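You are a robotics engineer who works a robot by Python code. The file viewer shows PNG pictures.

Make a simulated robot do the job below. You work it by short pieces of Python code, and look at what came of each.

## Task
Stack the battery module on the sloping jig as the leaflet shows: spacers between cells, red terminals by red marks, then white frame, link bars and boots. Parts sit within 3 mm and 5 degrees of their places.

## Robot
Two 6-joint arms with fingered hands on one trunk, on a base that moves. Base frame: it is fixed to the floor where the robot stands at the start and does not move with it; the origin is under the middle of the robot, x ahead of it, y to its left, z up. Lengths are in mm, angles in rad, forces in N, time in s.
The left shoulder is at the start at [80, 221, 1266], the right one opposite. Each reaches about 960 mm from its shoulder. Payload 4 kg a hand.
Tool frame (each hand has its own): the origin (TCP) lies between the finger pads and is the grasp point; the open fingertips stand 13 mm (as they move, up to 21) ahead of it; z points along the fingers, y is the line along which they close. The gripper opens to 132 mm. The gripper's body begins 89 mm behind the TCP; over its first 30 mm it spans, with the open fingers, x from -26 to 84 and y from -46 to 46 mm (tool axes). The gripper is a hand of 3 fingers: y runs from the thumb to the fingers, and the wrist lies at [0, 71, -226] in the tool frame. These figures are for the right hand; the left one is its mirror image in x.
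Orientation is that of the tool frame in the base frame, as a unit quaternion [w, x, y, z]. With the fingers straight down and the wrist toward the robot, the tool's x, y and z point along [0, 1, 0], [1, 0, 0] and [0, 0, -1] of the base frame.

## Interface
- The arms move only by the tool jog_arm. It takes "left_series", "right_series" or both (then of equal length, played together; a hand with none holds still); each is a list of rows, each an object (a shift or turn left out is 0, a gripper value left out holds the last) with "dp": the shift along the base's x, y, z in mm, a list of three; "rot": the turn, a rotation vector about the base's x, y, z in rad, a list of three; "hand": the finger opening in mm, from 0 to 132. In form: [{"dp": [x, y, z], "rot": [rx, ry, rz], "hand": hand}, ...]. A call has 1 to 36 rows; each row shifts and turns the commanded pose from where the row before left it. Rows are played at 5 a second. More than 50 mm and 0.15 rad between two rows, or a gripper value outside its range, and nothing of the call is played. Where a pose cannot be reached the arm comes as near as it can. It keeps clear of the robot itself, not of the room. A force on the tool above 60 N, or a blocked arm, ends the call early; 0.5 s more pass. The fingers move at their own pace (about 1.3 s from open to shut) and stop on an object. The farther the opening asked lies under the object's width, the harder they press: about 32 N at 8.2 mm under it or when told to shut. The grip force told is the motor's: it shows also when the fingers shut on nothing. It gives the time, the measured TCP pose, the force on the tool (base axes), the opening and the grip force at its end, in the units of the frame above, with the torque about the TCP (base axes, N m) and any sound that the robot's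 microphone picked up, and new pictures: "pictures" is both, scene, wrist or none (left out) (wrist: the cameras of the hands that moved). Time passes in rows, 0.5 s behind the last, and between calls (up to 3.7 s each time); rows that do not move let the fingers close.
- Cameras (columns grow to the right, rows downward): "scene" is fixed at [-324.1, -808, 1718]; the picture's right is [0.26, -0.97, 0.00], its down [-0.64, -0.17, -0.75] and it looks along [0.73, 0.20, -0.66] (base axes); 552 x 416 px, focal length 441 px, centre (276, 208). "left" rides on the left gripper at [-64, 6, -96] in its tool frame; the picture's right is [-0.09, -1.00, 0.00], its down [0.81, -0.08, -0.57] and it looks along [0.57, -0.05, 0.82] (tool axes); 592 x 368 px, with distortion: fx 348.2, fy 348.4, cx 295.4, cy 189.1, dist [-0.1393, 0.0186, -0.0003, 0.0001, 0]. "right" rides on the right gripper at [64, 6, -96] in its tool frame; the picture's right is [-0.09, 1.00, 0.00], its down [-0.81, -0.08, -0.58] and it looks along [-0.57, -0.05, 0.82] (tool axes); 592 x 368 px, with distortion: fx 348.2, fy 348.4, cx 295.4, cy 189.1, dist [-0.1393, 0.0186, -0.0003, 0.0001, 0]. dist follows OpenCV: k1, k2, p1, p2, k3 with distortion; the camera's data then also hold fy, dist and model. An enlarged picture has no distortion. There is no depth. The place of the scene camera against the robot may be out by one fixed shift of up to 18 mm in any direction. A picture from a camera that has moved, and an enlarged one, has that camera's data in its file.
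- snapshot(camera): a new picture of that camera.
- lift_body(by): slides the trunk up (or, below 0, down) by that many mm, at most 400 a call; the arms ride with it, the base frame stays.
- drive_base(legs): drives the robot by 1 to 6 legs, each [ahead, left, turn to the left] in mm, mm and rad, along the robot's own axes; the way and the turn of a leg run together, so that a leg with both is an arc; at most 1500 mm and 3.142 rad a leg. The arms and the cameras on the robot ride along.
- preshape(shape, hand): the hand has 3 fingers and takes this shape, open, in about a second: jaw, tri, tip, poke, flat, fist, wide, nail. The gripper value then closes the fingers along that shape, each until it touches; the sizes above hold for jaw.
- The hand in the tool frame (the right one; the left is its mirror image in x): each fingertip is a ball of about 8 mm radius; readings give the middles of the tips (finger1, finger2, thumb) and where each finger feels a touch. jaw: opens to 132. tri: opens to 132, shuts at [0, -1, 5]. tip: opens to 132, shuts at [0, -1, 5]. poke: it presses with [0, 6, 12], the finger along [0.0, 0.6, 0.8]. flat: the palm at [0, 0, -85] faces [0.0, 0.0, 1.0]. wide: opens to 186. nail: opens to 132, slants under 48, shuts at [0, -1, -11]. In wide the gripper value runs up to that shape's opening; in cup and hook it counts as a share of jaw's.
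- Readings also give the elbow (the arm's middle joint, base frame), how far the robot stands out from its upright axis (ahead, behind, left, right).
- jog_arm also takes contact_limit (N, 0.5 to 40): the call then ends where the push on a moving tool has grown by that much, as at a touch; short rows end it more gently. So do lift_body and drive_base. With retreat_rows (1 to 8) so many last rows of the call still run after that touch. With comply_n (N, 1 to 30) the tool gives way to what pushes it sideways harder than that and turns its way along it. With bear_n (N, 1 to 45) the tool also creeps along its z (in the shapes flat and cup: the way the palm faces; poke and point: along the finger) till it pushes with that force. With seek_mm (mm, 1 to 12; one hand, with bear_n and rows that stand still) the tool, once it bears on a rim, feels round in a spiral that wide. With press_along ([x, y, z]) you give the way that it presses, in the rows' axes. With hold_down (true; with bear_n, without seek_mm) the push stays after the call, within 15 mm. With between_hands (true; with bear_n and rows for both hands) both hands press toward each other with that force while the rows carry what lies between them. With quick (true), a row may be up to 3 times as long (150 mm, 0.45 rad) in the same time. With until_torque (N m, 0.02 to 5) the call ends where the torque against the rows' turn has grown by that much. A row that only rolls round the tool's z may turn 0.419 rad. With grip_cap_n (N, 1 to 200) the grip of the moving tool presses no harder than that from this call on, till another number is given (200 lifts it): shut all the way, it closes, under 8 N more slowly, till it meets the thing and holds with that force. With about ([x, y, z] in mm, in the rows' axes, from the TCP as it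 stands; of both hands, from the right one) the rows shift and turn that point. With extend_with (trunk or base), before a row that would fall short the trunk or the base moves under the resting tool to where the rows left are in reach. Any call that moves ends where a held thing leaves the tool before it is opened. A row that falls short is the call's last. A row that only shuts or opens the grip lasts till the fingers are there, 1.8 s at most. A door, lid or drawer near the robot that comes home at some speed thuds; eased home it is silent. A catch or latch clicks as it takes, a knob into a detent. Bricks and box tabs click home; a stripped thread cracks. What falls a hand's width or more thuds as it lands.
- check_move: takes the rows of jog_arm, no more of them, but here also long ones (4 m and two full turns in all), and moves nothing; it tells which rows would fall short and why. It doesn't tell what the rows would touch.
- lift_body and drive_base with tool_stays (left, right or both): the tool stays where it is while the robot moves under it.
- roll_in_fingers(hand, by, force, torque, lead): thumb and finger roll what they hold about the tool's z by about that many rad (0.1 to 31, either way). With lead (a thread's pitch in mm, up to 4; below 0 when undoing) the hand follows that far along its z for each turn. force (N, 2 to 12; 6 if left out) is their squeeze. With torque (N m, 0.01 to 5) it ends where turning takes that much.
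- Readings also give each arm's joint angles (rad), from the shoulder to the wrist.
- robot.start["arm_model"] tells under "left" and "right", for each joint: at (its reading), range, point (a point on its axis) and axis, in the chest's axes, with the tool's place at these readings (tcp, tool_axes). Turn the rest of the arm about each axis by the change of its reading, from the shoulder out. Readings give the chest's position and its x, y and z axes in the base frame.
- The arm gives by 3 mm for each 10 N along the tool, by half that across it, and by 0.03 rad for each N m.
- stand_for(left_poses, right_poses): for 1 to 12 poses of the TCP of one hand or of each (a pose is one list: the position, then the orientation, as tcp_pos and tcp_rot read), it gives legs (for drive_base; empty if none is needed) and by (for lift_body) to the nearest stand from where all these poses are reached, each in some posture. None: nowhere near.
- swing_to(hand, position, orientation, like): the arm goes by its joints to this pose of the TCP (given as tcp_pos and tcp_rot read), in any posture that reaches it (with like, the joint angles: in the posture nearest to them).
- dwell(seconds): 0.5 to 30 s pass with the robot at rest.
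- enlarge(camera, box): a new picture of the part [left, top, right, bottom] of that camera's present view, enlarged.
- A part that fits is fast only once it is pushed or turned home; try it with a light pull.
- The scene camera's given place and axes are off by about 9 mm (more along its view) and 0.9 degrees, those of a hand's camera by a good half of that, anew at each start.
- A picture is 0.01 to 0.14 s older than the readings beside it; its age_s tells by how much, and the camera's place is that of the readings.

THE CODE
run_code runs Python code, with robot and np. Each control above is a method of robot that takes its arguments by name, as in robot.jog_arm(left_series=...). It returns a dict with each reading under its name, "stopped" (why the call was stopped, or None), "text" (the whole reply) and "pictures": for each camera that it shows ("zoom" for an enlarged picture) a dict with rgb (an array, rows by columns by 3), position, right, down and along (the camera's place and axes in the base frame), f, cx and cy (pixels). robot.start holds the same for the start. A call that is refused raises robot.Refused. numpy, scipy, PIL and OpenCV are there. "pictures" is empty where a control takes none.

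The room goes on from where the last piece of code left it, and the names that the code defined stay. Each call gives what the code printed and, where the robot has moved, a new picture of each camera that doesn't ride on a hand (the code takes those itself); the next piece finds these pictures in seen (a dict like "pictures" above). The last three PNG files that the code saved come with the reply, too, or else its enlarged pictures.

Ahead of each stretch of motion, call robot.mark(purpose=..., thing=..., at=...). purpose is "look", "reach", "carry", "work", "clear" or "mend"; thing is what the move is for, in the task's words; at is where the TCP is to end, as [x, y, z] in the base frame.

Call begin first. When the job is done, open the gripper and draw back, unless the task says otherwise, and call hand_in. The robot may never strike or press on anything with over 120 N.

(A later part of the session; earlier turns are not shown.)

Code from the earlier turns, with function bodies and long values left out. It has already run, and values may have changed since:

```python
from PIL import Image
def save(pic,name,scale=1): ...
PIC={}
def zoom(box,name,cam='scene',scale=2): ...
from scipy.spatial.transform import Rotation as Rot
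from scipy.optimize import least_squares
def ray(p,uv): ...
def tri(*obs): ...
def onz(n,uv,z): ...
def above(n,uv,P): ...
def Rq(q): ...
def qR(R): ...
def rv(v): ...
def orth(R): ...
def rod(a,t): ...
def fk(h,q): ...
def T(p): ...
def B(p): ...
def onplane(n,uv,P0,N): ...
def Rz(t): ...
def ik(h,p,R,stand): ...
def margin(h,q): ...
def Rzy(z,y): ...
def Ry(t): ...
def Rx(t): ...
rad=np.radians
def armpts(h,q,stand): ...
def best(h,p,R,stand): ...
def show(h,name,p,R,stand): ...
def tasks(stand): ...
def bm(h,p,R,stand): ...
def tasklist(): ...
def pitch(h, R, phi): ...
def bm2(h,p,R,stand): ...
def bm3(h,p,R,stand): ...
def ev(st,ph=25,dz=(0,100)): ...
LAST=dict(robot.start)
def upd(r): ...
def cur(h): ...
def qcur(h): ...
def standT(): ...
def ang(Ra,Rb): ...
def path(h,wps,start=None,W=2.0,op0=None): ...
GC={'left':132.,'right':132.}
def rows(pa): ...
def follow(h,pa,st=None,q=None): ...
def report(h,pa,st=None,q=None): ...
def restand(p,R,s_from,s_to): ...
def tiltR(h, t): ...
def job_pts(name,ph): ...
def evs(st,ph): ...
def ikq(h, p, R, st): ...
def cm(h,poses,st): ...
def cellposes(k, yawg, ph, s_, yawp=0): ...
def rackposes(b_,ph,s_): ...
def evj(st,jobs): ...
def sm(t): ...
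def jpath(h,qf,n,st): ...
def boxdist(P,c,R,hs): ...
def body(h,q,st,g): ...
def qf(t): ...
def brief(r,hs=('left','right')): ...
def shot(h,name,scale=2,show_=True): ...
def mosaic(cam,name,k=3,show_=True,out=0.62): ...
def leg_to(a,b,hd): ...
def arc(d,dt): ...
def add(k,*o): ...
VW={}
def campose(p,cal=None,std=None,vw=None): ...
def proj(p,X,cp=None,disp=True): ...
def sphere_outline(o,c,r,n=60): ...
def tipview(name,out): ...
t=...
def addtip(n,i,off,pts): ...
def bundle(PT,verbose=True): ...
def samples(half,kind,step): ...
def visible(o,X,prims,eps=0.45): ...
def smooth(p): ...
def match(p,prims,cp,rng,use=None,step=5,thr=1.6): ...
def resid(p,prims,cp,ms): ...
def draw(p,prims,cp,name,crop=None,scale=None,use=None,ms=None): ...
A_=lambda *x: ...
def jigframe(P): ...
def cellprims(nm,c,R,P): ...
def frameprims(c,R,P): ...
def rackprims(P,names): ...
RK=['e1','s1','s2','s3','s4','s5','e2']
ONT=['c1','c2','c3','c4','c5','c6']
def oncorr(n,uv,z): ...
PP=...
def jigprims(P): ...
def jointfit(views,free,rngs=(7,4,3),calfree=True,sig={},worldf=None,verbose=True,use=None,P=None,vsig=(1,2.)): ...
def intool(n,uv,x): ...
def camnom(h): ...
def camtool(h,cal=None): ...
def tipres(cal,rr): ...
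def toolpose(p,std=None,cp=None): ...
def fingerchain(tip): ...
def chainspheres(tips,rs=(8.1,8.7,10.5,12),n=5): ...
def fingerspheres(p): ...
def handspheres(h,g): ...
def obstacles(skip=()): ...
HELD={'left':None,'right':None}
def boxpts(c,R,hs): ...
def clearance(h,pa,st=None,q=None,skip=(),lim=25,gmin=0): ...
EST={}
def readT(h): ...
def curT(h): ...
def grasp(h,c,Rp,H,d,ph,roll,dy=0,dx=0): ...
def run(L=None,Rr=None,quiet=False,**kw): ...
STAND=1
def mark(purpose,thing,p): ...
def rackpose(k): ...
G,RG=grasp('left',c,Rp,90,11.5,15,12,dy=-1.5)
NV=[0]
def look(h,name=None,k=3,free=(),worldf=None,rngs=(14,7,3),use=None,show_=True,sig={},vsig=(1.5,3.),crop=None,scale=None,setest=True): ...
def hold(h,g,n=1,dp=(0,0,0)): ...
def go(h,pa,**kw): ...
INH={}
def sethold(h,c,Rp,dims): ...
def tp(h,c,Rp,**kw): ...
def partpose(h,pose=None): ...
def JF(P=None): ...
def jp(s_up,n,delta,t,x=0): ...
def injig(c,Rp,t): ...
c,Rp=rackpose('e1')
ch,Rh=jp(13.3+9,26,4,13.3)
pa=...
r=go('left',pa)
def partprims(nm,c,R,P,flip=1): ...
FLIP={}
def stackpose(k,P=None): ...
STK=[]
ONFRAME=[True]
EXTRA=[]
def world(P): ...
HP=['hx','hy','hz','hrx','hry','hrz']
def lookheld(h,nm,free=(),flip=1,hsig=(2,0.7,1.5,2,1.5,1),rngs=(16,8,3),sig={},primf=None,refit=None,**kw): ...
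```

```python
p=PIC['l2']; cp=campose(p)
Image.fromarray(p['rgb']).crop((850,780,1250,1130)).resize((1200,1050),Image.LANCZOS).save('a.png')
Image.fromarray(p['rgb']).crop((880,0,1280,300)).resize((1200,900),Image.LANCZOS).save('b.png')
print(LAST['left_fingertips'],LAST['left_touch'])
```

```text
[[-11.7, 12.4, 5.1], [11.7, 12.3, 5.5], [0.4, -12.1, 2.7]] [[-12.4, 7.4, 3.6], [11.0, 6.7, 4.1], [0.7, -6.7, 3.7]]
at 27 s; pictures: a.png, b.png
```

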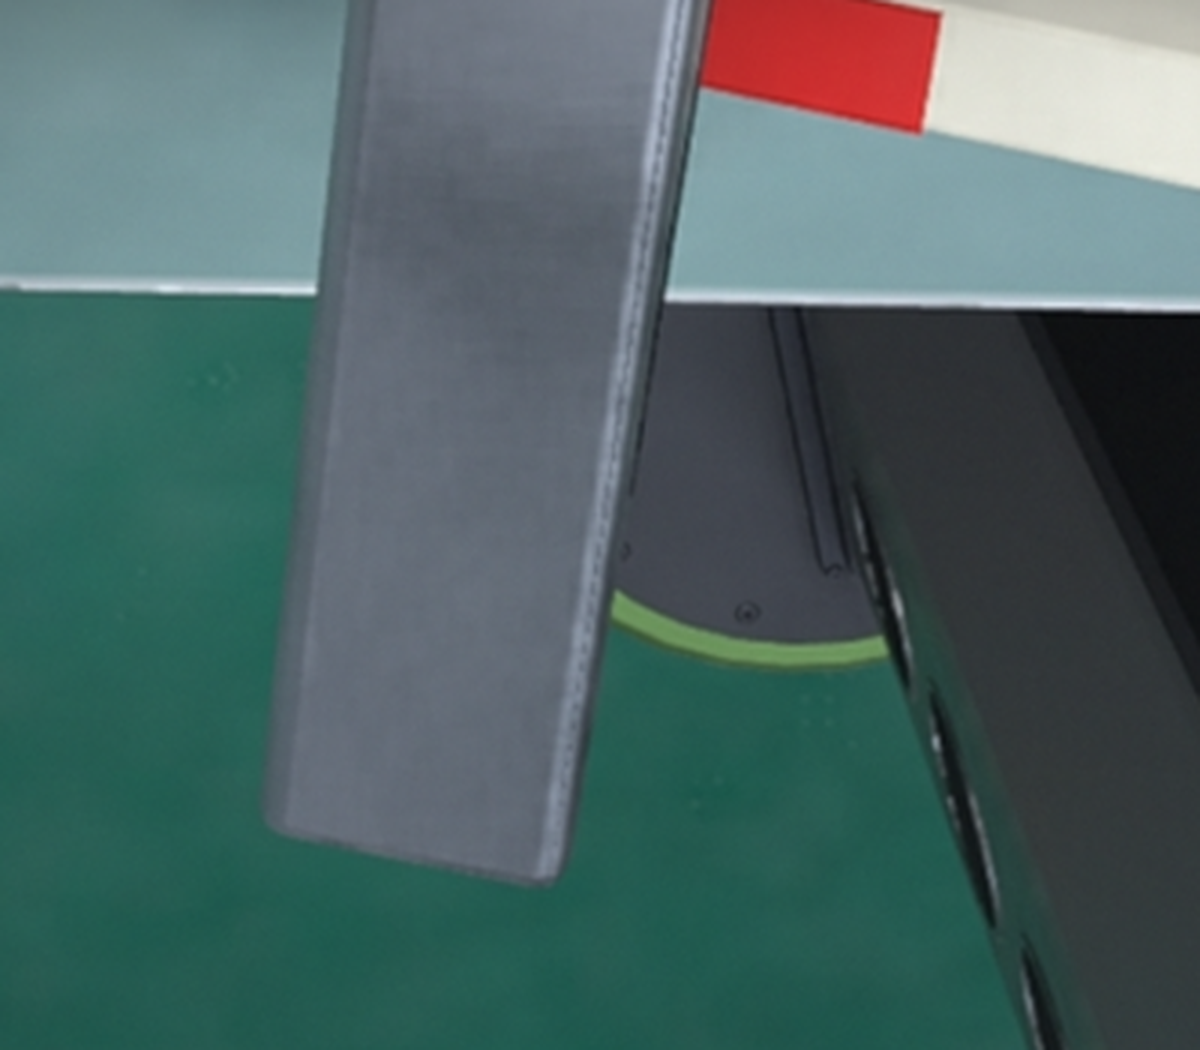

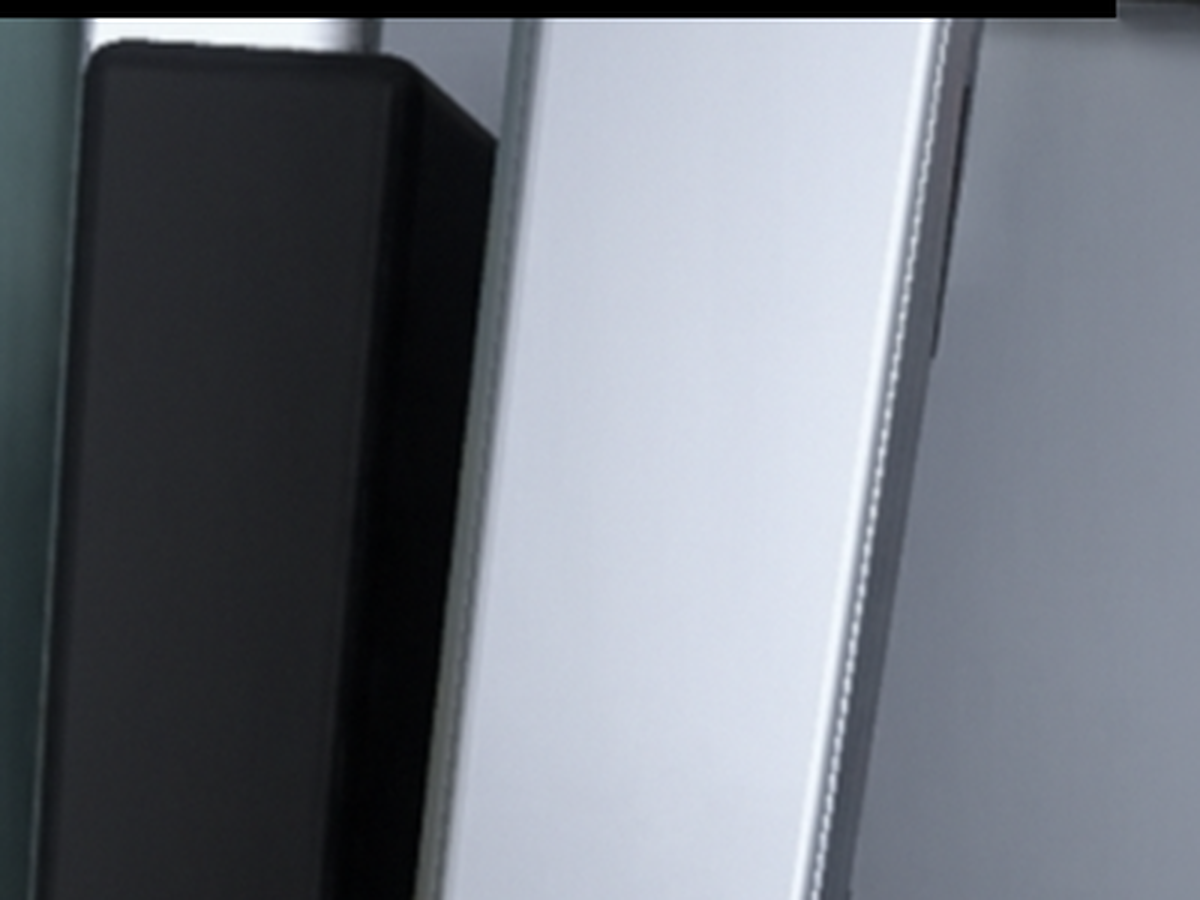

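```python
PP['e_t']=13.8; PP['e_h']=89.8
c,Rp=rackpose('e1'); INH['left']=(INH['left'][0],INH['left'][1],A_(147,14,90))
n=lookheld('left','e1',refit='l2',rngs=(8,4,3),hsig=(1,0.7,1,2,0.6,1),crop=(700,0,1500,1236),scale=0.6)
pa=path('left',[tp('left',*jp(16,13,2,14),v=10),tp('left',*jp(14.6,4,1.2,14),v=5),tp('left',*jp(14.4,-2.5,1.2,14),v=3)],W=1)
clearance('left',pa,gmin=10)
r=go('left',pa,contact_limit=4.5); print(injig(*partpose('left'),14))
```

```text
l2 86 med 0.49 [ 1.78  0.6  -0.7  -0.48  0.86 -0.81]
{}
held 88 med 0.21 [-1.21  0.   -2.04  0.33  0.32 -0.15]
l2 tool seen [640.3 -44.8 987.2] vs est [ 0.1 -0.   0. ] [ 0.01  0.04 -0.01]
x -2.04 s_up 22.13 n 24.41 rot [ 6.13  1.55 -0.36]
  hand clear {'stop': (13.2, 7.0, 0)}
  part clear {'deck': (-2.5, 7.0), 'stop': (0.5, 5.5), 'railn': (4.1, 1.5), 'railbn': (1.0, 5.5), 'railf': (4.8, 3.0), 'railbf': (1.0, 5.5), 'jbase': (23.3, 7.0)}
t 28.9 stopped stopped in row 5 (left hand): the force on the tool changed by as much as was asked; the commanded pose now lies on the row's line, as far along as the tool got
  left at [641.1 -36.9 969.2] err [ 1.   3.6 12.6] [ 0.43 -0.06  0.07] F [-0.3 -1.2 -2.9] M [ 0.03  0.06 -0.02] open 10.8 grip 31.8 q [ 0.24  0.11  1.47  0.89 -1.77  1.06]
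  > left_touch: [[-11.8, 7.8, 4.1], [11.0, 7.2, 4.2], [-0.4, -7.7, 3.4]]
x 1.14 s_up 14.94 n 10.50 rot [ 1.63 -0.08  0.04]
at 29 s; pictures: scene, l2.png
```

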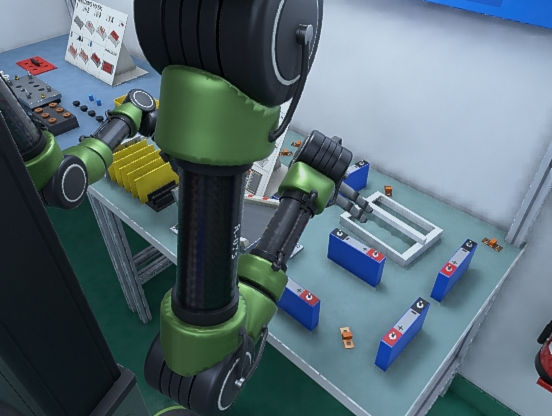

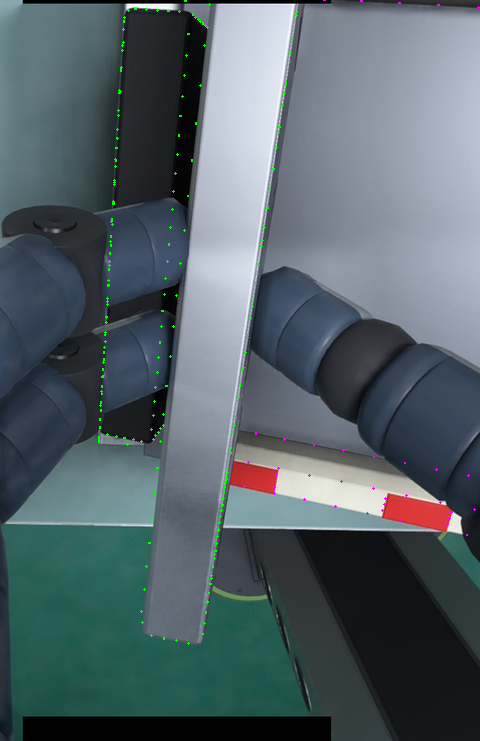

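```python
G0,RG0=grasp('left',*rackpose('e1'),90,11.5,15,12,dy=-0.5)
c,Rp=rackpose('e1'); NOM=(RG0.T@(c-G0),RG0.T@Rp,A_(147,14,90))
print('fit in-hand',INH['left'][0],'nominal',NOM[0],np.degrees(Rot.from_matrix(NOM[1].T@INH['left'][1]).as_rotvec()))
INH['left']=NOM
n=lookheld('left','e1',rngs=(10,5,3),hsig=(1,0.7,0.5,2,0.3,1))
```

```text
fit in-hand [ 22.77 -14.12  79.58] nominal [ 19.9  -16.33  78.97] [ 2.04  1.37 -0.49]
l3 71 med 0.47 [ 1.36  0.2   0.39 -0.3  -4.22  1.69]
{}
held 74 med 0.48 [-0.02 -0.66 -0.39  1.22 -0.02 -0.44]
l3 tool seen [640.3 -36.8 968.6] vs est [-0.8  0.1 -0.6] [ 0.08  0.11 -0.21]
x 2.69 s_up 15.90 n 10.59 rot [ 0.89 -1.3  -0.07]
at 29 s; pictures: l3.png
```

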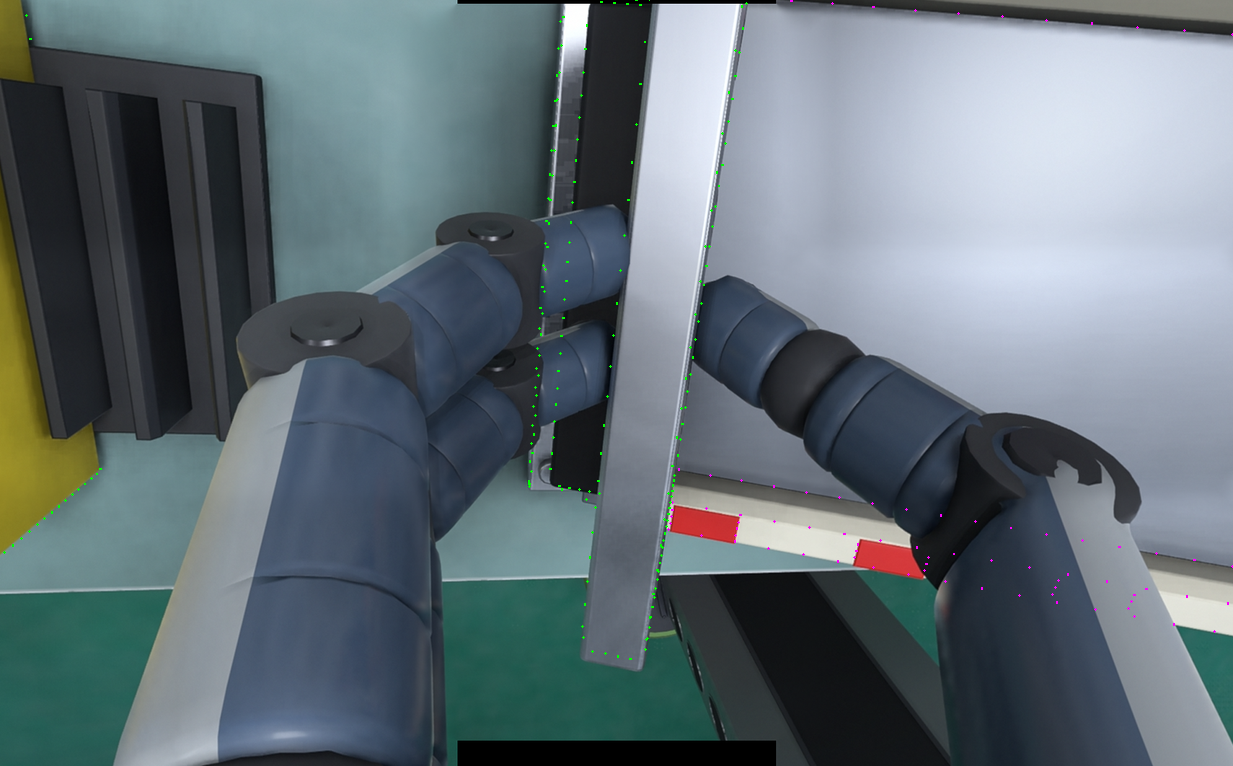

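```python
INH['left']=NOM
n=lookheld('left','e1',refit='l2',rngs=(24,12,5,3),hsig=(1,0.7,0.7,2,1.5,1),crop=(700,0,1500,1236),scale=0.6)
print('l2',np.degrees(Rot.from_matrix(NOM[1].T@INH['left'][1]).as_rotvec()))
n=lookheld('left','e1',refit='l3',rngs=(16,10,5,3),hsig=(0.5,0.7,0.5,2,1.5,1),crop=(700,0,1500,1236),scale=0.6)
print('l3',np.degrees(Rot.from_matrix(NOM[1].T@INH['left'][1]).as_rotvec()))
```

```text
l2 83 med 0.52 [ 1.76  0.61 -0.7  -0.39  0.88 -0.68]
{}
held 89 med 0.21 [-0.95 -0.41 -1.16  2.04  1.36 -0.49]
l2 tool seen [640.3 -44.8 987.2] vs est [ 0.1 -8.  18.6] [ 4.42  1.29 -0.73]
x -2.27 s_up 22.10 n 24.18 rot [ 6.13  1.54 -0.37]
l2 [ 2.04  1.36 -0.49]
l3 67 med 0.50 [ 0.88 -0.17  0.69 -1.42 -1.51  2.71]
{}
held 88 med 0.16 [-0.37 -0.09 -0.32 -0.05  1.2   0.04]
l3 tool seen [640.4 -36.7 968.2] vs est [  0.    8.1 -19. ] [-4.59 -1.24  0.72]
x -2.19 s_up 14.68 n 9.10 rot [ 1.49  1.34 -0.05]
l3 [ 2.    2.57 -0.43]
at 29 s; pictures: l2.png, l3.png
```

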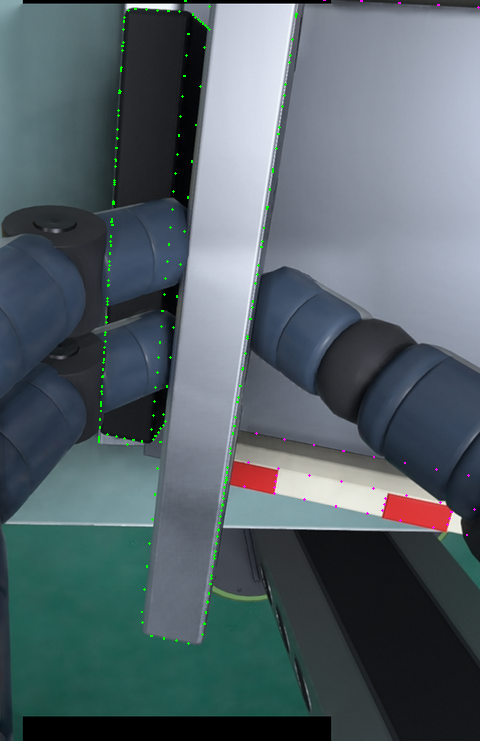

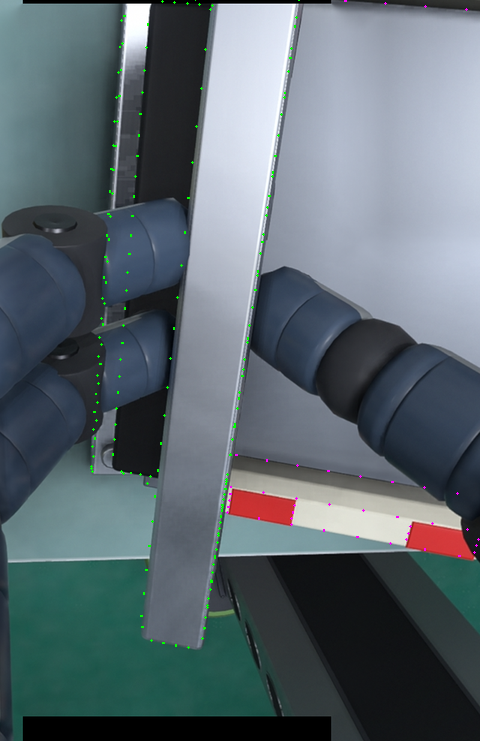

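```python
pa=path('left',[tp('left',*jp(15.3,7,1.0,14,x=-0.5),v=3),tp('left',*jp(15.1,-2.5,1.0,14,x=-0.5),v=2.5)],W=1)
r=go('left',pa,contact_limit=6); print(injig(*partpose('left'),14))
```

```text
t 30.2 stopped stopped in row 4 (left hand): the force on the tool changed by as much as was asked; the commanded pose now lies on the row's line, as far along as the tool got
  left at [640.4 -35.7 968. ] err [ 0.4  4.9 10.8] [-0.24 -0.15  0.22] F [-2.1  0.6 -1.7] M [-0.01  0.05 -0.06] open 10.5 grip 32.2 q [ 0.26  0.1   1.46  0.91 -1.76  1.04]
  > left_touch: [[-11.6, 8.3, 3.6], [11.6, 6.8, 4.1], [-0.3, -6.8, 4.7]]
x 0.21 s_up 14.70 n 9.34 rot [ 0.76 -0.22  0.15]
at 30 s; pictures: scene
```

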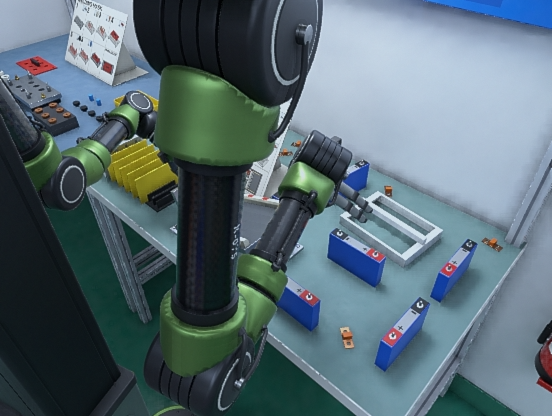

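```python
n=lookheld('left','e1',rngs=(16,10,5,3),hsig=(0.5,0.7,0.5,2,1.5,1),crop=(700,0,1500,1236),scale=0.6)
print(np.degrees(Rot.from_matrix(NOM[1].T@INH['left'][1]).as_rotvec()))
c,Rp=partpose('left'); O,RJ=JF(); v=(c-O)@RJ; x1=v[0]-1.5
c1=c+RJ@A_(-1.5,0,0.5); c2=c+RJ@A_(-1.5,0,-v[2]-2.5)
r=go('left',path('left',[tp('left',c1,Rp,v=2),tp('left',c2,Rp,v=3)],W=1),contact_limit=8); print(injig(*partpose('left'),14))
```

```text
l4 72 med 0.37 [ 0.97 -0.08 -0.07  0.09 -2.47  0.43]
{}
held 88 med 0.11 [-0.25 -0.25 -0.03 -0.24 -0.33 -0.53]
l4 tool seen [639.1 -36.  967.7] vs est [-1.3 -0.4 -0.3] [ 0.13  0.16 -0.13]
x -1.26 s_up 15.34 n 8.91 rot [ 0.65 -0.35 -0.44]
[ 1.75  2.24 -0.96]
t 31.9 stopped stopped in row 6 (left hand): the force on the tool changed by as much as was asked; the commanded pose now lies on the row's line, as far along as the tool got
  left at [638.2 -37.  964.5] err [0.6 3.2 7.5] [-0.38 -0.11  0.08] F [-4.4  1.8  0.6] M [ 0.01 -0.03 -0.01] open 11.2 grip 31.8 q [ 0.26  0.1   1.46  0.91 -1.76  1.03]
  > left_touch: [[-12.6, 8.5, 3.9], [11.1, 6.4, 4.2], [-0.1, -6.4, 3.3]]
x -2.00 s_up 15.60 n 5.63 rot [ 0.27 -0.49 -0.4 ]
at 32 s; pictures: scene, l4.png
```

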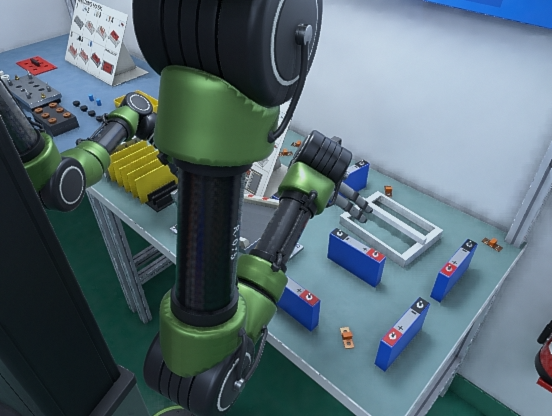

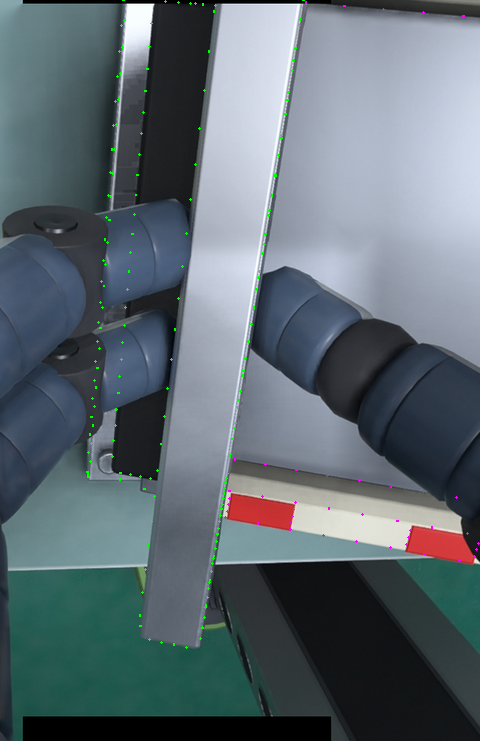

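```python
c,Rp=partpose('left'); v=(c-O)@RJ
r=go('left',path('left',[tp('left',c+RJ@A_(-2.2,0,0),Rp,v=2.2),tp('left',c+RJ@A_(-2.6,0,-12),Rp,v=2.5)],W=0.6),contact_limit=8); print(injig(*partpose('left'),14))
```

```text
t 34.0 stopped stopped in row 7 (left hand): the force on the tool changed by as much as was asked; the commanded pose now lies on the row's line, as far along as the tool got
  left at [638.3 -38.8 958. ] err [2.7 2.4 4.7] [ 0.14 -0.08  0.03] F [ 0.9  1.5 -0.6] M [-0.06  0.07  0.02] open 11.2 grip 31.4 q [ 0.25  0.1   1.45  0.91 -1.74  1.02]
  > left_touch: [[-11.8, 7.7, 4.2], [11.5, 6.6, 3.9], [-0.1, -7.1, 4.0]]
x -1.81 s_up 14.82 n -1.13 rot [ 0.41 -0.57 -0.41]
at 34 s; pictures: scene
```

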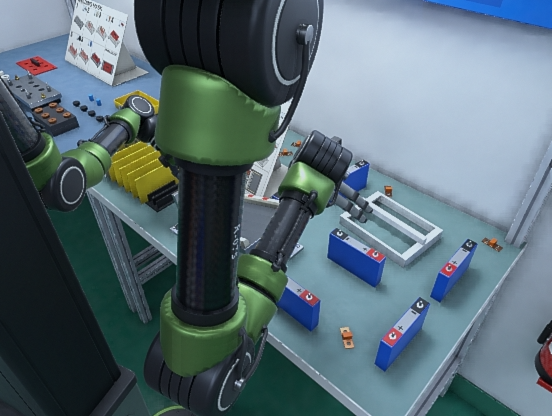

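```python
n=lookheld('left','e1',rngs=(16,10,5,3),hsig=(1,0.7,1,2,1.5,1))
print(np.degrees(Rot.from_matrix(NOM[1].T@INH['left'][1]).as_rotvec()))
r=robot.enlarge(camera='scene',box=[135,150,225,240]); save(r['pictures']['zoom'],'a.png',2)
```

```text
l5 71 med 0.46 [ 1.98 -0.37 -1.11  0.13 -3.22  1.38]
{}
held 69 med 0.15 [-0.76 -0.2   0.01  0.01  0.13  0.48]
l5 tool seen [637.8 -39.5 958.6] vs est [-0.4 -0.6  0.5] [ 0.21  0.05 -0.12]
x -3.26 s_up 15.46 n -0.88 rot [ 0.63 -0.36 -0.02]
[ 1.77  2.37 -0.48]
at 34 s; pictures: l5.png, a.png
```

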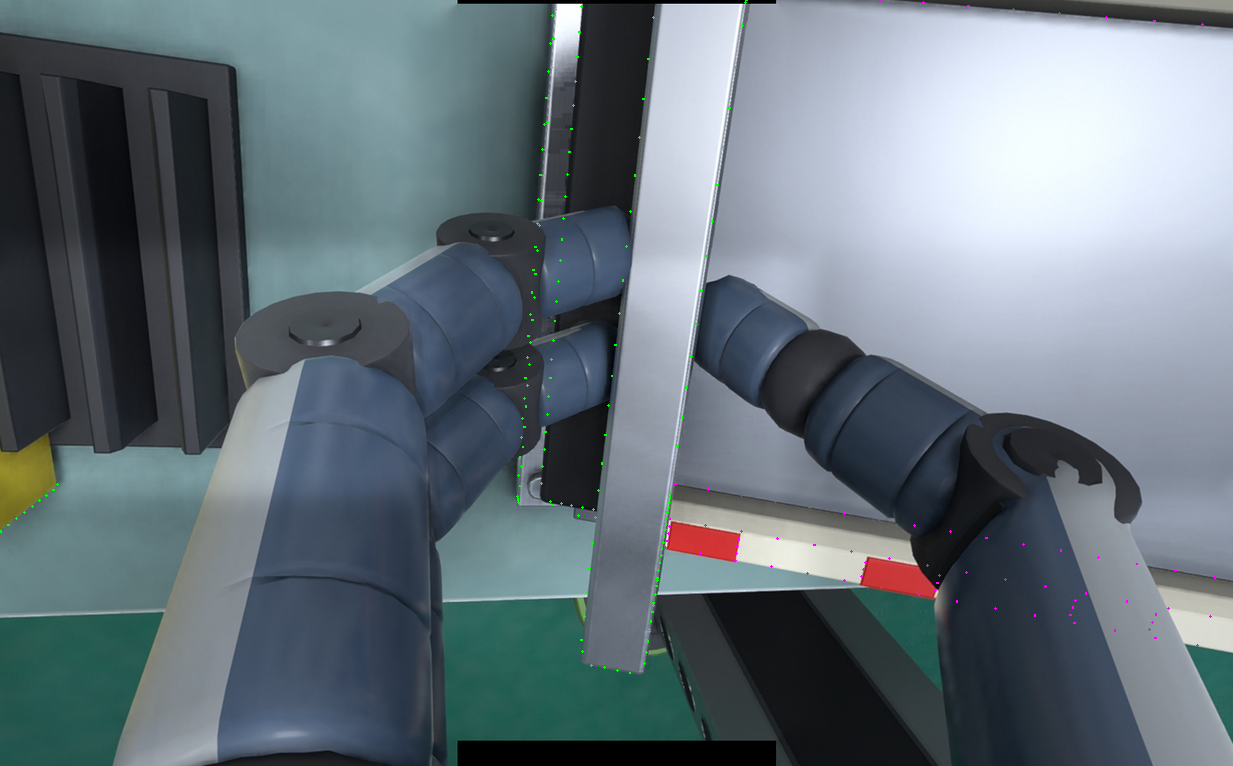

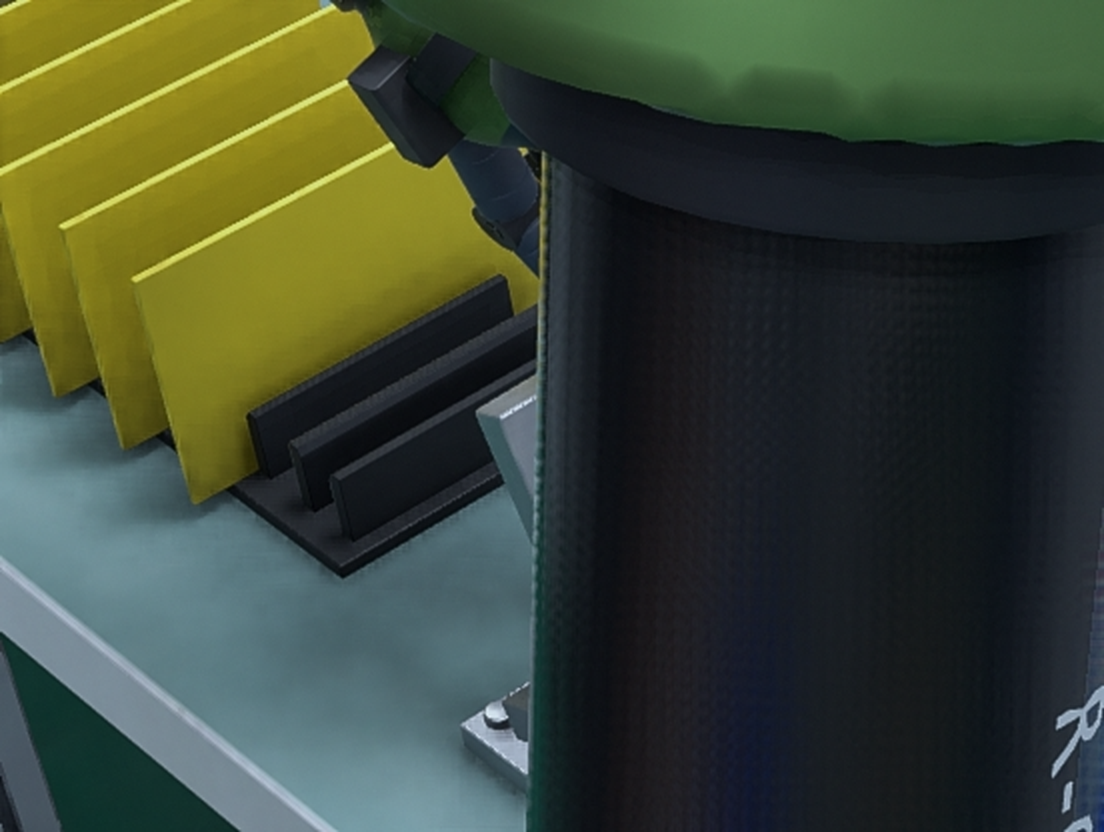

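```python
def szoom(box,name,scale=2,show_=True):
    r=robot.enlarge(camera='scene',box=box); z=dict(r['pictures']['zoom']); z.update(scale=scale,cam='scene',view='S',stand=0); z['rgb']=np.asarray(z['rgb']).astype(np.uint8); PIC[name]=z
    if show_: save(z,name+'.png',scale)
    return z
def rayc(n,uv):
    p=PIC[n]; o,Rc=campose(p); s=p.get('scale',1); d=Rc@A_((uv[0]/s-p['cx'])/p['f'],(uv[1]/s-p['cy'])/p['f'],1); return o,d/np.linalg.norm(d)
def tric(*obs):
    A=np.zeros((3,3));b=np.zeros(3);rs=[]
    for n,uv in obs:
        o,d=rayc(n,uv);M=np.eye(3)-np.outer(d,d);A+=M;b+=M@o;rs.append((o,M))
    X=np.linalg.solve(A,b); return X,[round(float(np.linalg.norm(M@(X-o))),1) for o,M in rs]
def J(X): O,RJ=JF(); return ((X-O)@RJ)*[1,-1,1]
szoom([135,150,225,240],'sa',show_=False)
for a,b in(((475,410),(582,661)),((496,423),(643,673))):
    X,e=tric(('sa',a),('l5',b)); print(J(X),e)
# rail profile from the scene mosaic
p=PIC['S6']; uv=proj(p,np.array([JF()[0]+JF()[1]@A_(82,-285,8),JF()[0]+JF()[1]@A_(-82,-285,8)]),disp=False); print(uv)
b=Image.new('RGB',(1200,600))
for i,(u,v) in enumerate(uv): b.paste(Image.fromarray(p['rgb']).crop((int(u)-50,int(v)-50,int(u)+50,int(v)+50)).resize((600,600),Image.LANCZOS),(600*i,0))
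b.save('a.png')
Image.fromarray(PIC['R2']['rgb']).crop((280,440,480,590)).resize((1000,750),Image.LANCZOS).save('b.png')
```

```text
[-75.18   3.11  90.42] [0.2, 0.2]
[-76.57  16.01  88.74] [0.3, 0.3]
[[1766.98 1248.83]
 [1479.31 1459.55]]
at 34 s; pictures: a.png, b.png
```

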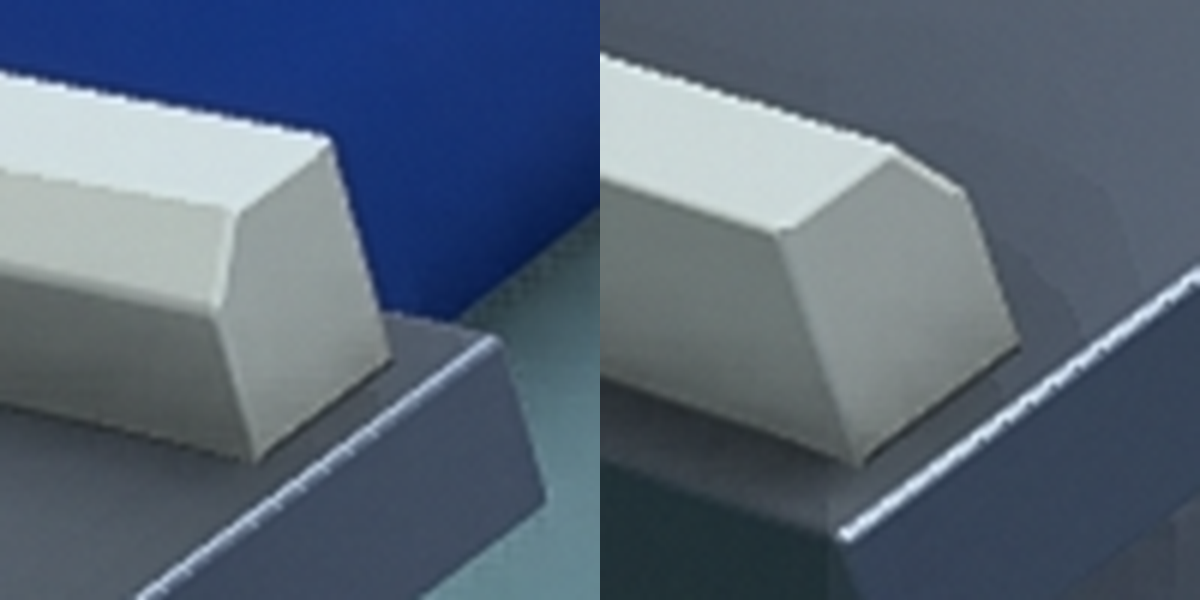

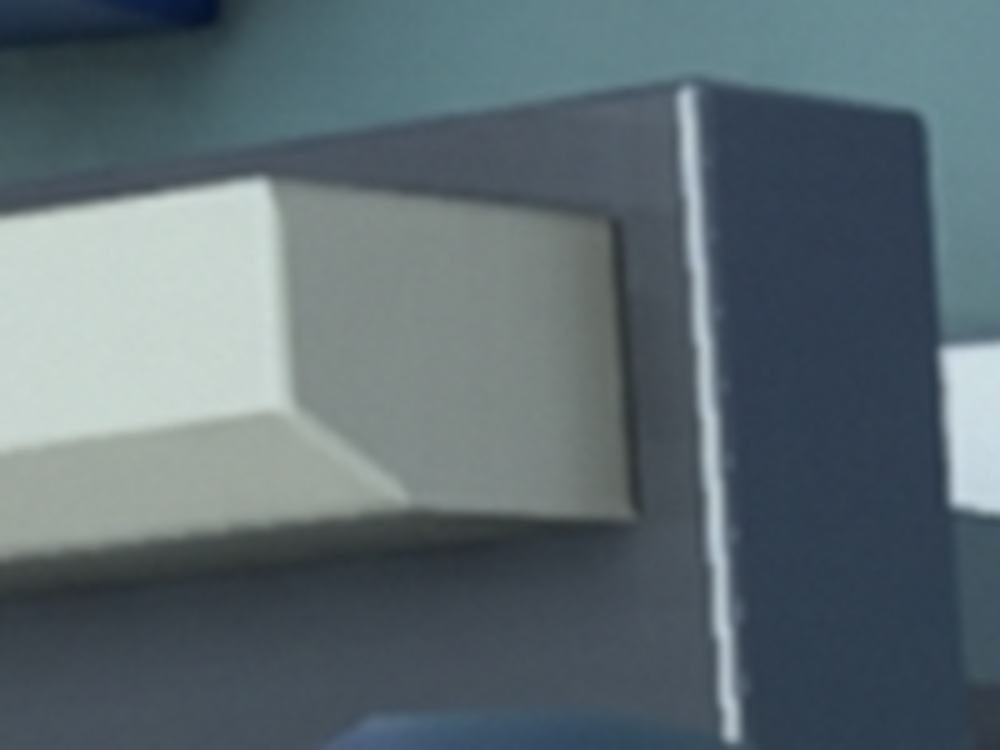

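```python
def cellpose(k):
    y=PP[k+'_yaw']; flip=1 if k in('c1','c2','c5') else -1
    return A_(PP[k+'_a'],PP[k+'_b'],PP['zt']),Rz(rad(y if flip>0 else y-180)),flip
def delay(pa,n): return [pa[0]]*n+pa
HELD['left']=None; STK.append('e1'); PP.update(e1_x=0.,e1_s=7.,e1_n=0.,e1_rx=0.,e1_ry=0.,e1_rz=0.)
p0,R0=EST['left']; O,RJ=JF()
paL=path('left',[dict(p=p0,g=26,wait=2),dict(p=p0+RJ@A_(0,0,30),v=20),dict(p=A_(632,5,1020),R=pitch('left',tiltR('left',0),rad(22)),v=35,g=20)],W=1.5)
paL=[paL[0]]+[(p0,R0,26.)]*2+[(x[0],x[1],min(26.,max(x[2],20.)) if i>5 else 26.) for i,x in enumerate(paL[2:])]
c,Rp,fl=cellpose('c3'); G,RG=grasp('right',c,Rp,90,13,28,0)
paR=path('right',[dict(p=G+A_(0,25,95),R=RG,g=50),dict(p=G+A_(0,0,55),v=30)])
report('left',paL); clearance('left',paL); report('right',paR); clearance('right',paR)
mark('clear','end plate',paL[-1][0])
r=run(L=paL,Rr=paR)
nl=look('left',free=['e1_'+x for x in('x','s','n','rx','ry','rz')],sig={'e1_rx':1,'e1_ry':1,'e1_rz':1,'e1_n':1})
nr=look('right')
```

```text
left rows 8 unreach 0 min margin 0.18 at 8 [ 0.3   0.06  1.69  0.8  -1.83  1.01] min q4 1.43 max dq 0.10 elbow z 1205 end [ 0.3   0.06  1.69  0.8  -1.83  1.01]
  hand clear {'stop': (14.1, 0.0, 0), 'e1': (-9.0, 0.0, 15)}
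right rows 9 unreach 0 min margin 0.22 at 0 [ 0.04 -0.41  2.34  0.5  -1.28  1.59] min q4 1.89 max dq 0.18 elbow z 1206 end [ 1.02 -0.28  1.89  0.82 -1.73  0.77]
  hand clear {}
t 35.2 stopped None
  left at [635.3 -39.7 958. ] err [  3.3 -44.7 -62. ] [-10.38   4.42   0.87] F [ 0.8 -0.3  0.2] M [ 0.    0.01 -0.03] open 25.9 grip 0.0 q [ 0.25  0.09  1.45  0.9  -1.74  1.02]
  right at [ 680.6 -524.2 1084.4] err [ 20.4 160.2 105.1] [-3.44 -4.86  0.94] F [0.6 0.8 0.6] M [ 0.02 -0.04  0.01] open 89.3 grip 15.5 q [ 0.36 -0.45  2.3   0.69 -1.39  1.32]
l6 130 med 0.37 [ 0.88  0.43  0.21  0.37 -3.77 -0.02]
{'e1_x': -2.83, 'e1_s': 7.25, 'e1_n': -1.91, 'e1_rx': 0.07, 'e1_ry': 0.09, 'e1_rz': -0.05}
l6 tool seen [635.2 -40.1 957.6] vs est [-0.1 -0.4 -0.4] [ 0.21 -0.01 -0.08]
r7 556 med 0.48 [ 1.02  0.59 -0.31  2.33 -1.31  1.06]
{}
r7 tool seen [ 678.5 -523.5 1086.6] vs est [-2.   0.7  2.2] [-0.04  0.19  0.19]
at 35 s; pictures: scene, l6.png, r7.png
```

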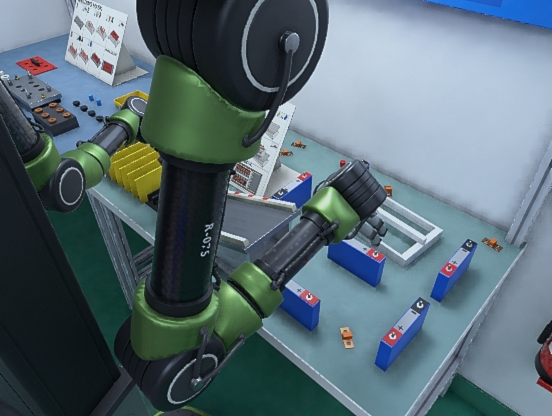

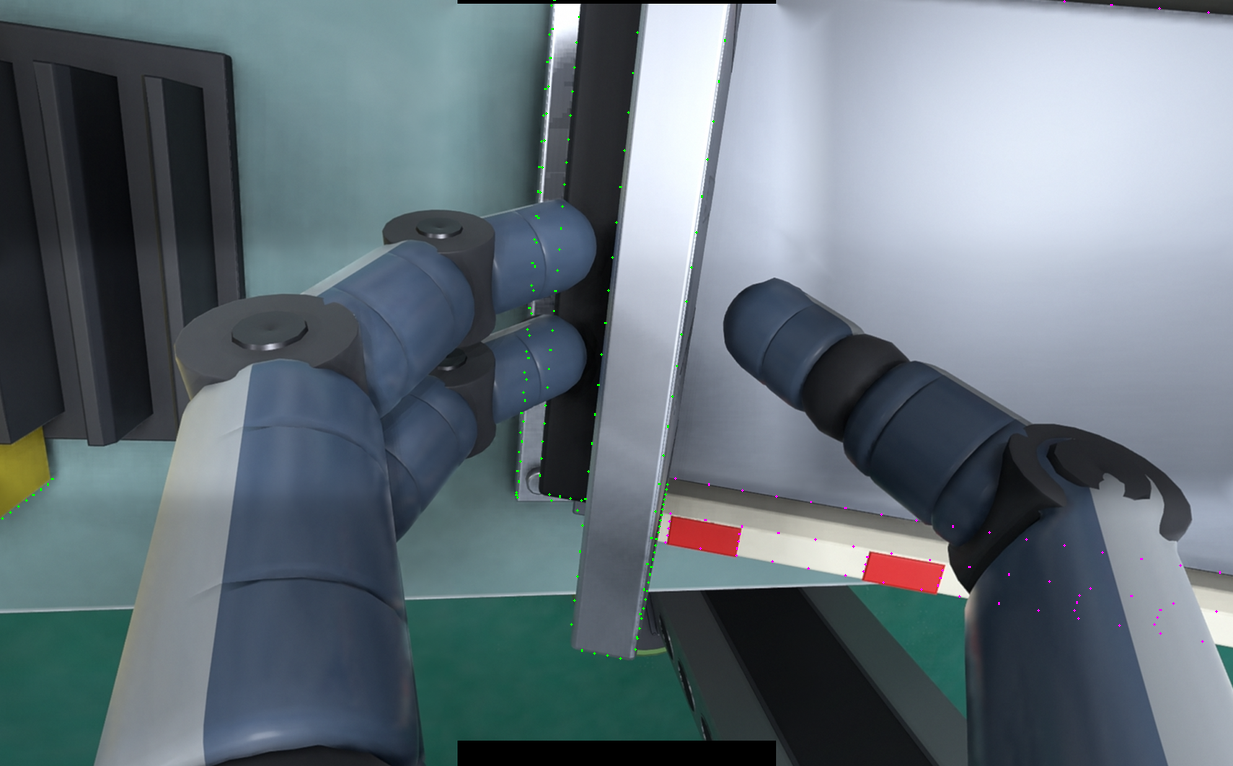

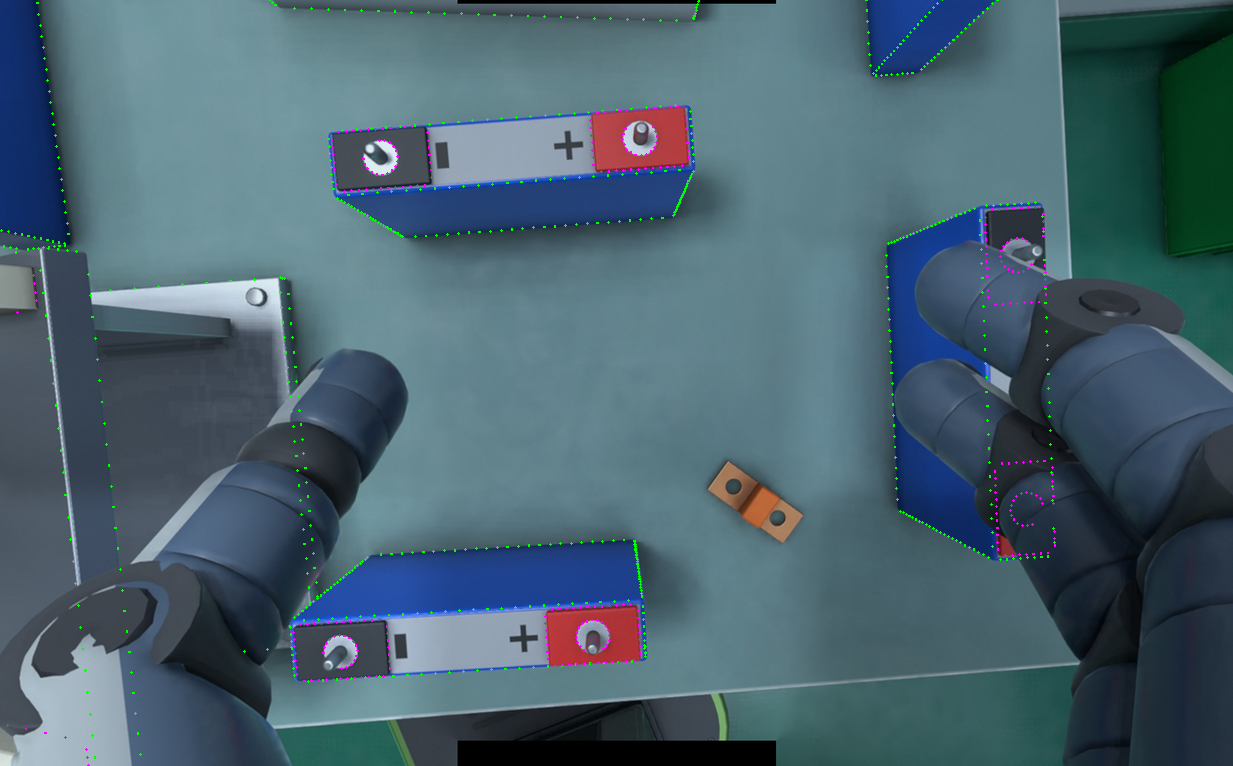

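```python
print(r['text']); print(rows(paL)); print(rows(paR))
```

```text
time_s: 35.2
left_tcp_pos: [544.6, -329.6, 958.0]
left_tcp_rot: [0.127, 0.21, 0.962, -0.121]
left_ft_force: [0.6, -0.6, 0.2]
left_moment: [0.01, 0.01, -0.03]
left_opening: 25.9
left_gripper_force: 0.0
left_shape: jaw
left_fingertips: [[-11.2, 22.3, 5.4], [11.7, 21.7, 5.0], [0.0, -20.8, 3.7]]
left_joint angles: [0.253, 0.091, 0.0, 1.445, 0.904, -1.738, 1.016]
left_elbow: [192.4, -225.1, 1208.0]
right_tcp_pos: [361.0, -780.3, 1084.4]
right_tcp_rot: [0.095, 0.933, -0.22, 0.268]
right_ft_force: [0.9, 0.4, 0.6]
right_moment: [0.0, -0.04, 0.01]
right_opening: 89.3
right_gripper_force: 15.5
right_shape: jaw
right_fingertips: [[11.6, 52.2, 5.3], [-11.6, 51.5, 5.4], [0.2, -53.1, 4.3]]
right_joint angles: [0.36, -0.45, 0.0, 2.297, 0.689, -1.389, 1.319]
right_elbow: [-69.1, -600.6, 1221.4]
right hand out of reach, approached as far as the arm can: row 3 (row 3: the arm would meet the robot's body; short by 14.0 mm and 0.017 rad)
left joints allow a turn about the tool's z of: [0.698, -1.745]
right joints allow a turn about the tool's z of: [0.0, -1.047]
trunk travel left (down, up): [-829.0, 11.0]
robot x, y, heading: [5.9, -436.4, -0.174]
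stands out: [575.0, 290.0, 382.0, 359.0]
chest position: [5.0, -437.5, 1576.6]
chest axes: [[0.9844, -0.1757, -0.0015], [0.1757, 0.9845, -0.0001], [0.0015, -0.0002, 1.0]]
[{'dp': [0.0, 0.0, 0.0], 'rot': [0.0, 0.0, 0.0], 'hand': 26.0}, {'dp': [0.0, 0.0, 0.0], 'rot': [0.0, 0.0, 0.0]}, {'dp': [-1.984019920688813e-13, 1.1129207036261808e-13, 2.2737367544323206e-13], 'rot': [-4.309079546062109e-17, 1.9786485245453003e-17, 3.702594723615762e-17]}, {'dp': [0.6783490180326422, 1.3133039282441679, 3.8585340941331197], 'rot': [0.0, 0.0, 0.0]}, {'dp': [2.4878761867567776, 4.913038714272335, 13.949973212581995], 'rot': [0.0009432326978560387, -0.001175176871098873, -0.0001035925788036484]}, {'dp': [4.444508091188611, 11.889182886335773, 18.422271192322], 'rot': [0.03212264576052295, -0.040021715131456054, -0.0035279393090276753]}, {'dp': [5.551367365368028, 17.16078755841905, 18.184899691405462], 'rot': [0.06273619006221808, -0.07816323555105796, -0.006890138274074995]}, {'dp': [2.19409386742521, 6.856695161621589, 7.032458410981917], 'rot': [0.02551390828573656, -0.03178786632067307, -0.002802120368266713]}]
[{'dp': [-5.736102485601568, -8.116565401895317, -4.728157485347083], 'rot': [0.0067852232230192445, 0.0033705281536895457, -0.00138249024521022], 'hand': 116.77139255388289}, {'dp': [-15.569421032346826, -22.030677519430405, -12.833570317371596], 'rot': [0.018417532763186584, 0.009148823945721425, -0.0037525750515568133], 'hand': 101.54278510776577}, {'dp': [-21.305523517948366, -30.14724292132567, -17.56172780271845], 'rot': [0.025202755986206013, 0.012519352099411353, -0.005135065296766904], 'hand': 86.31417766164864}, {'dp': [-21.30552351794814, -30.147242921325724, -17.561727802718906], 'rot': [0.02520275598620582, 0.012519352099410972, -0.005135065296767011], 'hand': 71.08557021553153},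 {'dp': [-21.30552351794834, -30.14724292132562, -17.56172780271868], 'rot': [0.025202755986205944, 0.012519352099411182, -0.005135065296766964], 'hand': 55.85696276941442}, {'dp': [-19.713574915406433, -28.301165276634173, -18.37122141938471], 'rot': [0.022369399123069345, 0.011111895223968526, -0.004557768412679532], 'hand': 50.0}, {'dp': [-13.471650473719931, -21.062817786488583, -21.545191975463013], 'rot': [0.01125889420673205, 0.005592803457734787, -0.00229400137638136]}, {'dp': [-5.934236862796541, -10.857390850821659, -17.732987338875887], 'rot': [0.0012675093791684657, 0.0006296294030621045, -0.0002582552253356496]}, {'dp': [-1.923937387310735, -3.6958493344355237, -6.666614108768954], 'rot': [0.0, 0.0, 0.0]}]
at 35 s; pictures: none, as the robot has not moved
```

```python
def chk(h,pa):
    t=robot.check_move(**{h+'_series':rows(pa)})['text'].split('\n')[0]; return t
def chkq(h,q):
    P,p,R=armpts(h,np.array(q),standT()); p0,R0=readT(h)
    t=robot.check_move(**{h+'_series':[{'dp':[float(x) for x in B(p-p0)],'rot':[float(x) for x in B(Rot.from_matrix(R@R0.T).as_rotvec())]}]})['text'].split('\n')[0]
    return t
for j1 in(-0.3,0,0.3,0.6,0.9,1.2):
    print(j1,[ (q2,'ok' if 'every row' in (t:=chkq('right',[j1,q2,2.0,0.7,-1.5,1.1])) else 'X' if 'body' in t else '?') for q2 in(-0.6,-0.5,-0.4,-0.3,-0.2,-0.1,0)])
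c,Rp,fl=cellpose('c3')
for ph in(0,10,20,28):
    G,RG=grasp('right',c,Rp,90,13,ph,0)
    print(ph,[ikq('right',G+A_(0,0,dz),RG,standT()) for dz in(0,60)], ikq('right',G+A_(0,30,160),Rx(rad(-12))@RG,standT()))
```

```text
-0.3 [(-0.6, 'X'), (-0.5, 'ok'), (-0.4, 'ok'), (-0.3, 'ok'), (-0.2, 'ok'), (-0.1, 'ok'), (0, 'ok')]
0 [(-0.6, 'X'), (-0.5, 'ok'), (-0.4, 'ok'), (-0.3, 'ok'), (-0.2, 'ok'), (-0.1, 'ok'), (0, 'ok')]
0.3 [(-0.6, 'X'), (-0.5, 'X'), (-0.4, 'ok'), (-0.3, 'ok'), (-0.2, 'ok'), (-0.1, 'ok'), (0, 'ok')]
0.6 [(-0.6, 'X'), (-0.5, 'X'), (-0.4, 'X'), (-0.3, 'X'), (-0.2, 'ok'), (-0.1, 'ok'), (0, 'ok')]
0.9 [(-0.6, 'X'), (-0.5, 'X'), (-0.4, 'X'), (-0.3, 'X'), (-0.2, 'X'), (-0.1, 'X'), (0, 'X')]
1.2 [(-0.6, 'X'), (-0.5, 'X'), (-0.4, 'X'), (-0.3, 'X'), (-0.2, 'X'), (-0.1, 'X'), (0, 'X')]
0 [array([ 0.82, -0.04,  1.57,  0.63, -1.86,  1.15]), array([ 0.82, -0.05,  1.76,  0.67, -2.  ,  1.26])] [ 0.62 -0.07  2.11  0.55 -2.12  1.55]
10 [array([ 0.88, -0.13,  1.65,  0.68, -1.77,  1.  ]), array([ 0.88, -0.14,  1.84,  0.71, -1.9 ,  1.11])] [ 0.66 -0.18  2.2   0.57 -1.99  1.4 ]
20 [array([ 0.95, -0.21,  1.7 ,  0.74, -1.68,  0.82]), array([ 0.95, -0.22,  1.89,  0.77, -1.81,  0.94])] [ 0.72 -0.29  2.26  0.6  -1.85  1.22]
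28 [array([ 1.01, -0.26,  1.7 ,  0.81, -1.62,  0.66]), array([ 1.01, -0.28,  1.9 ,  0.82, -1.74,  0.79])] [ 0.78 -0.37  2.29  0.65 -1.74  1.06]
at 35 s; pictures: scene
```

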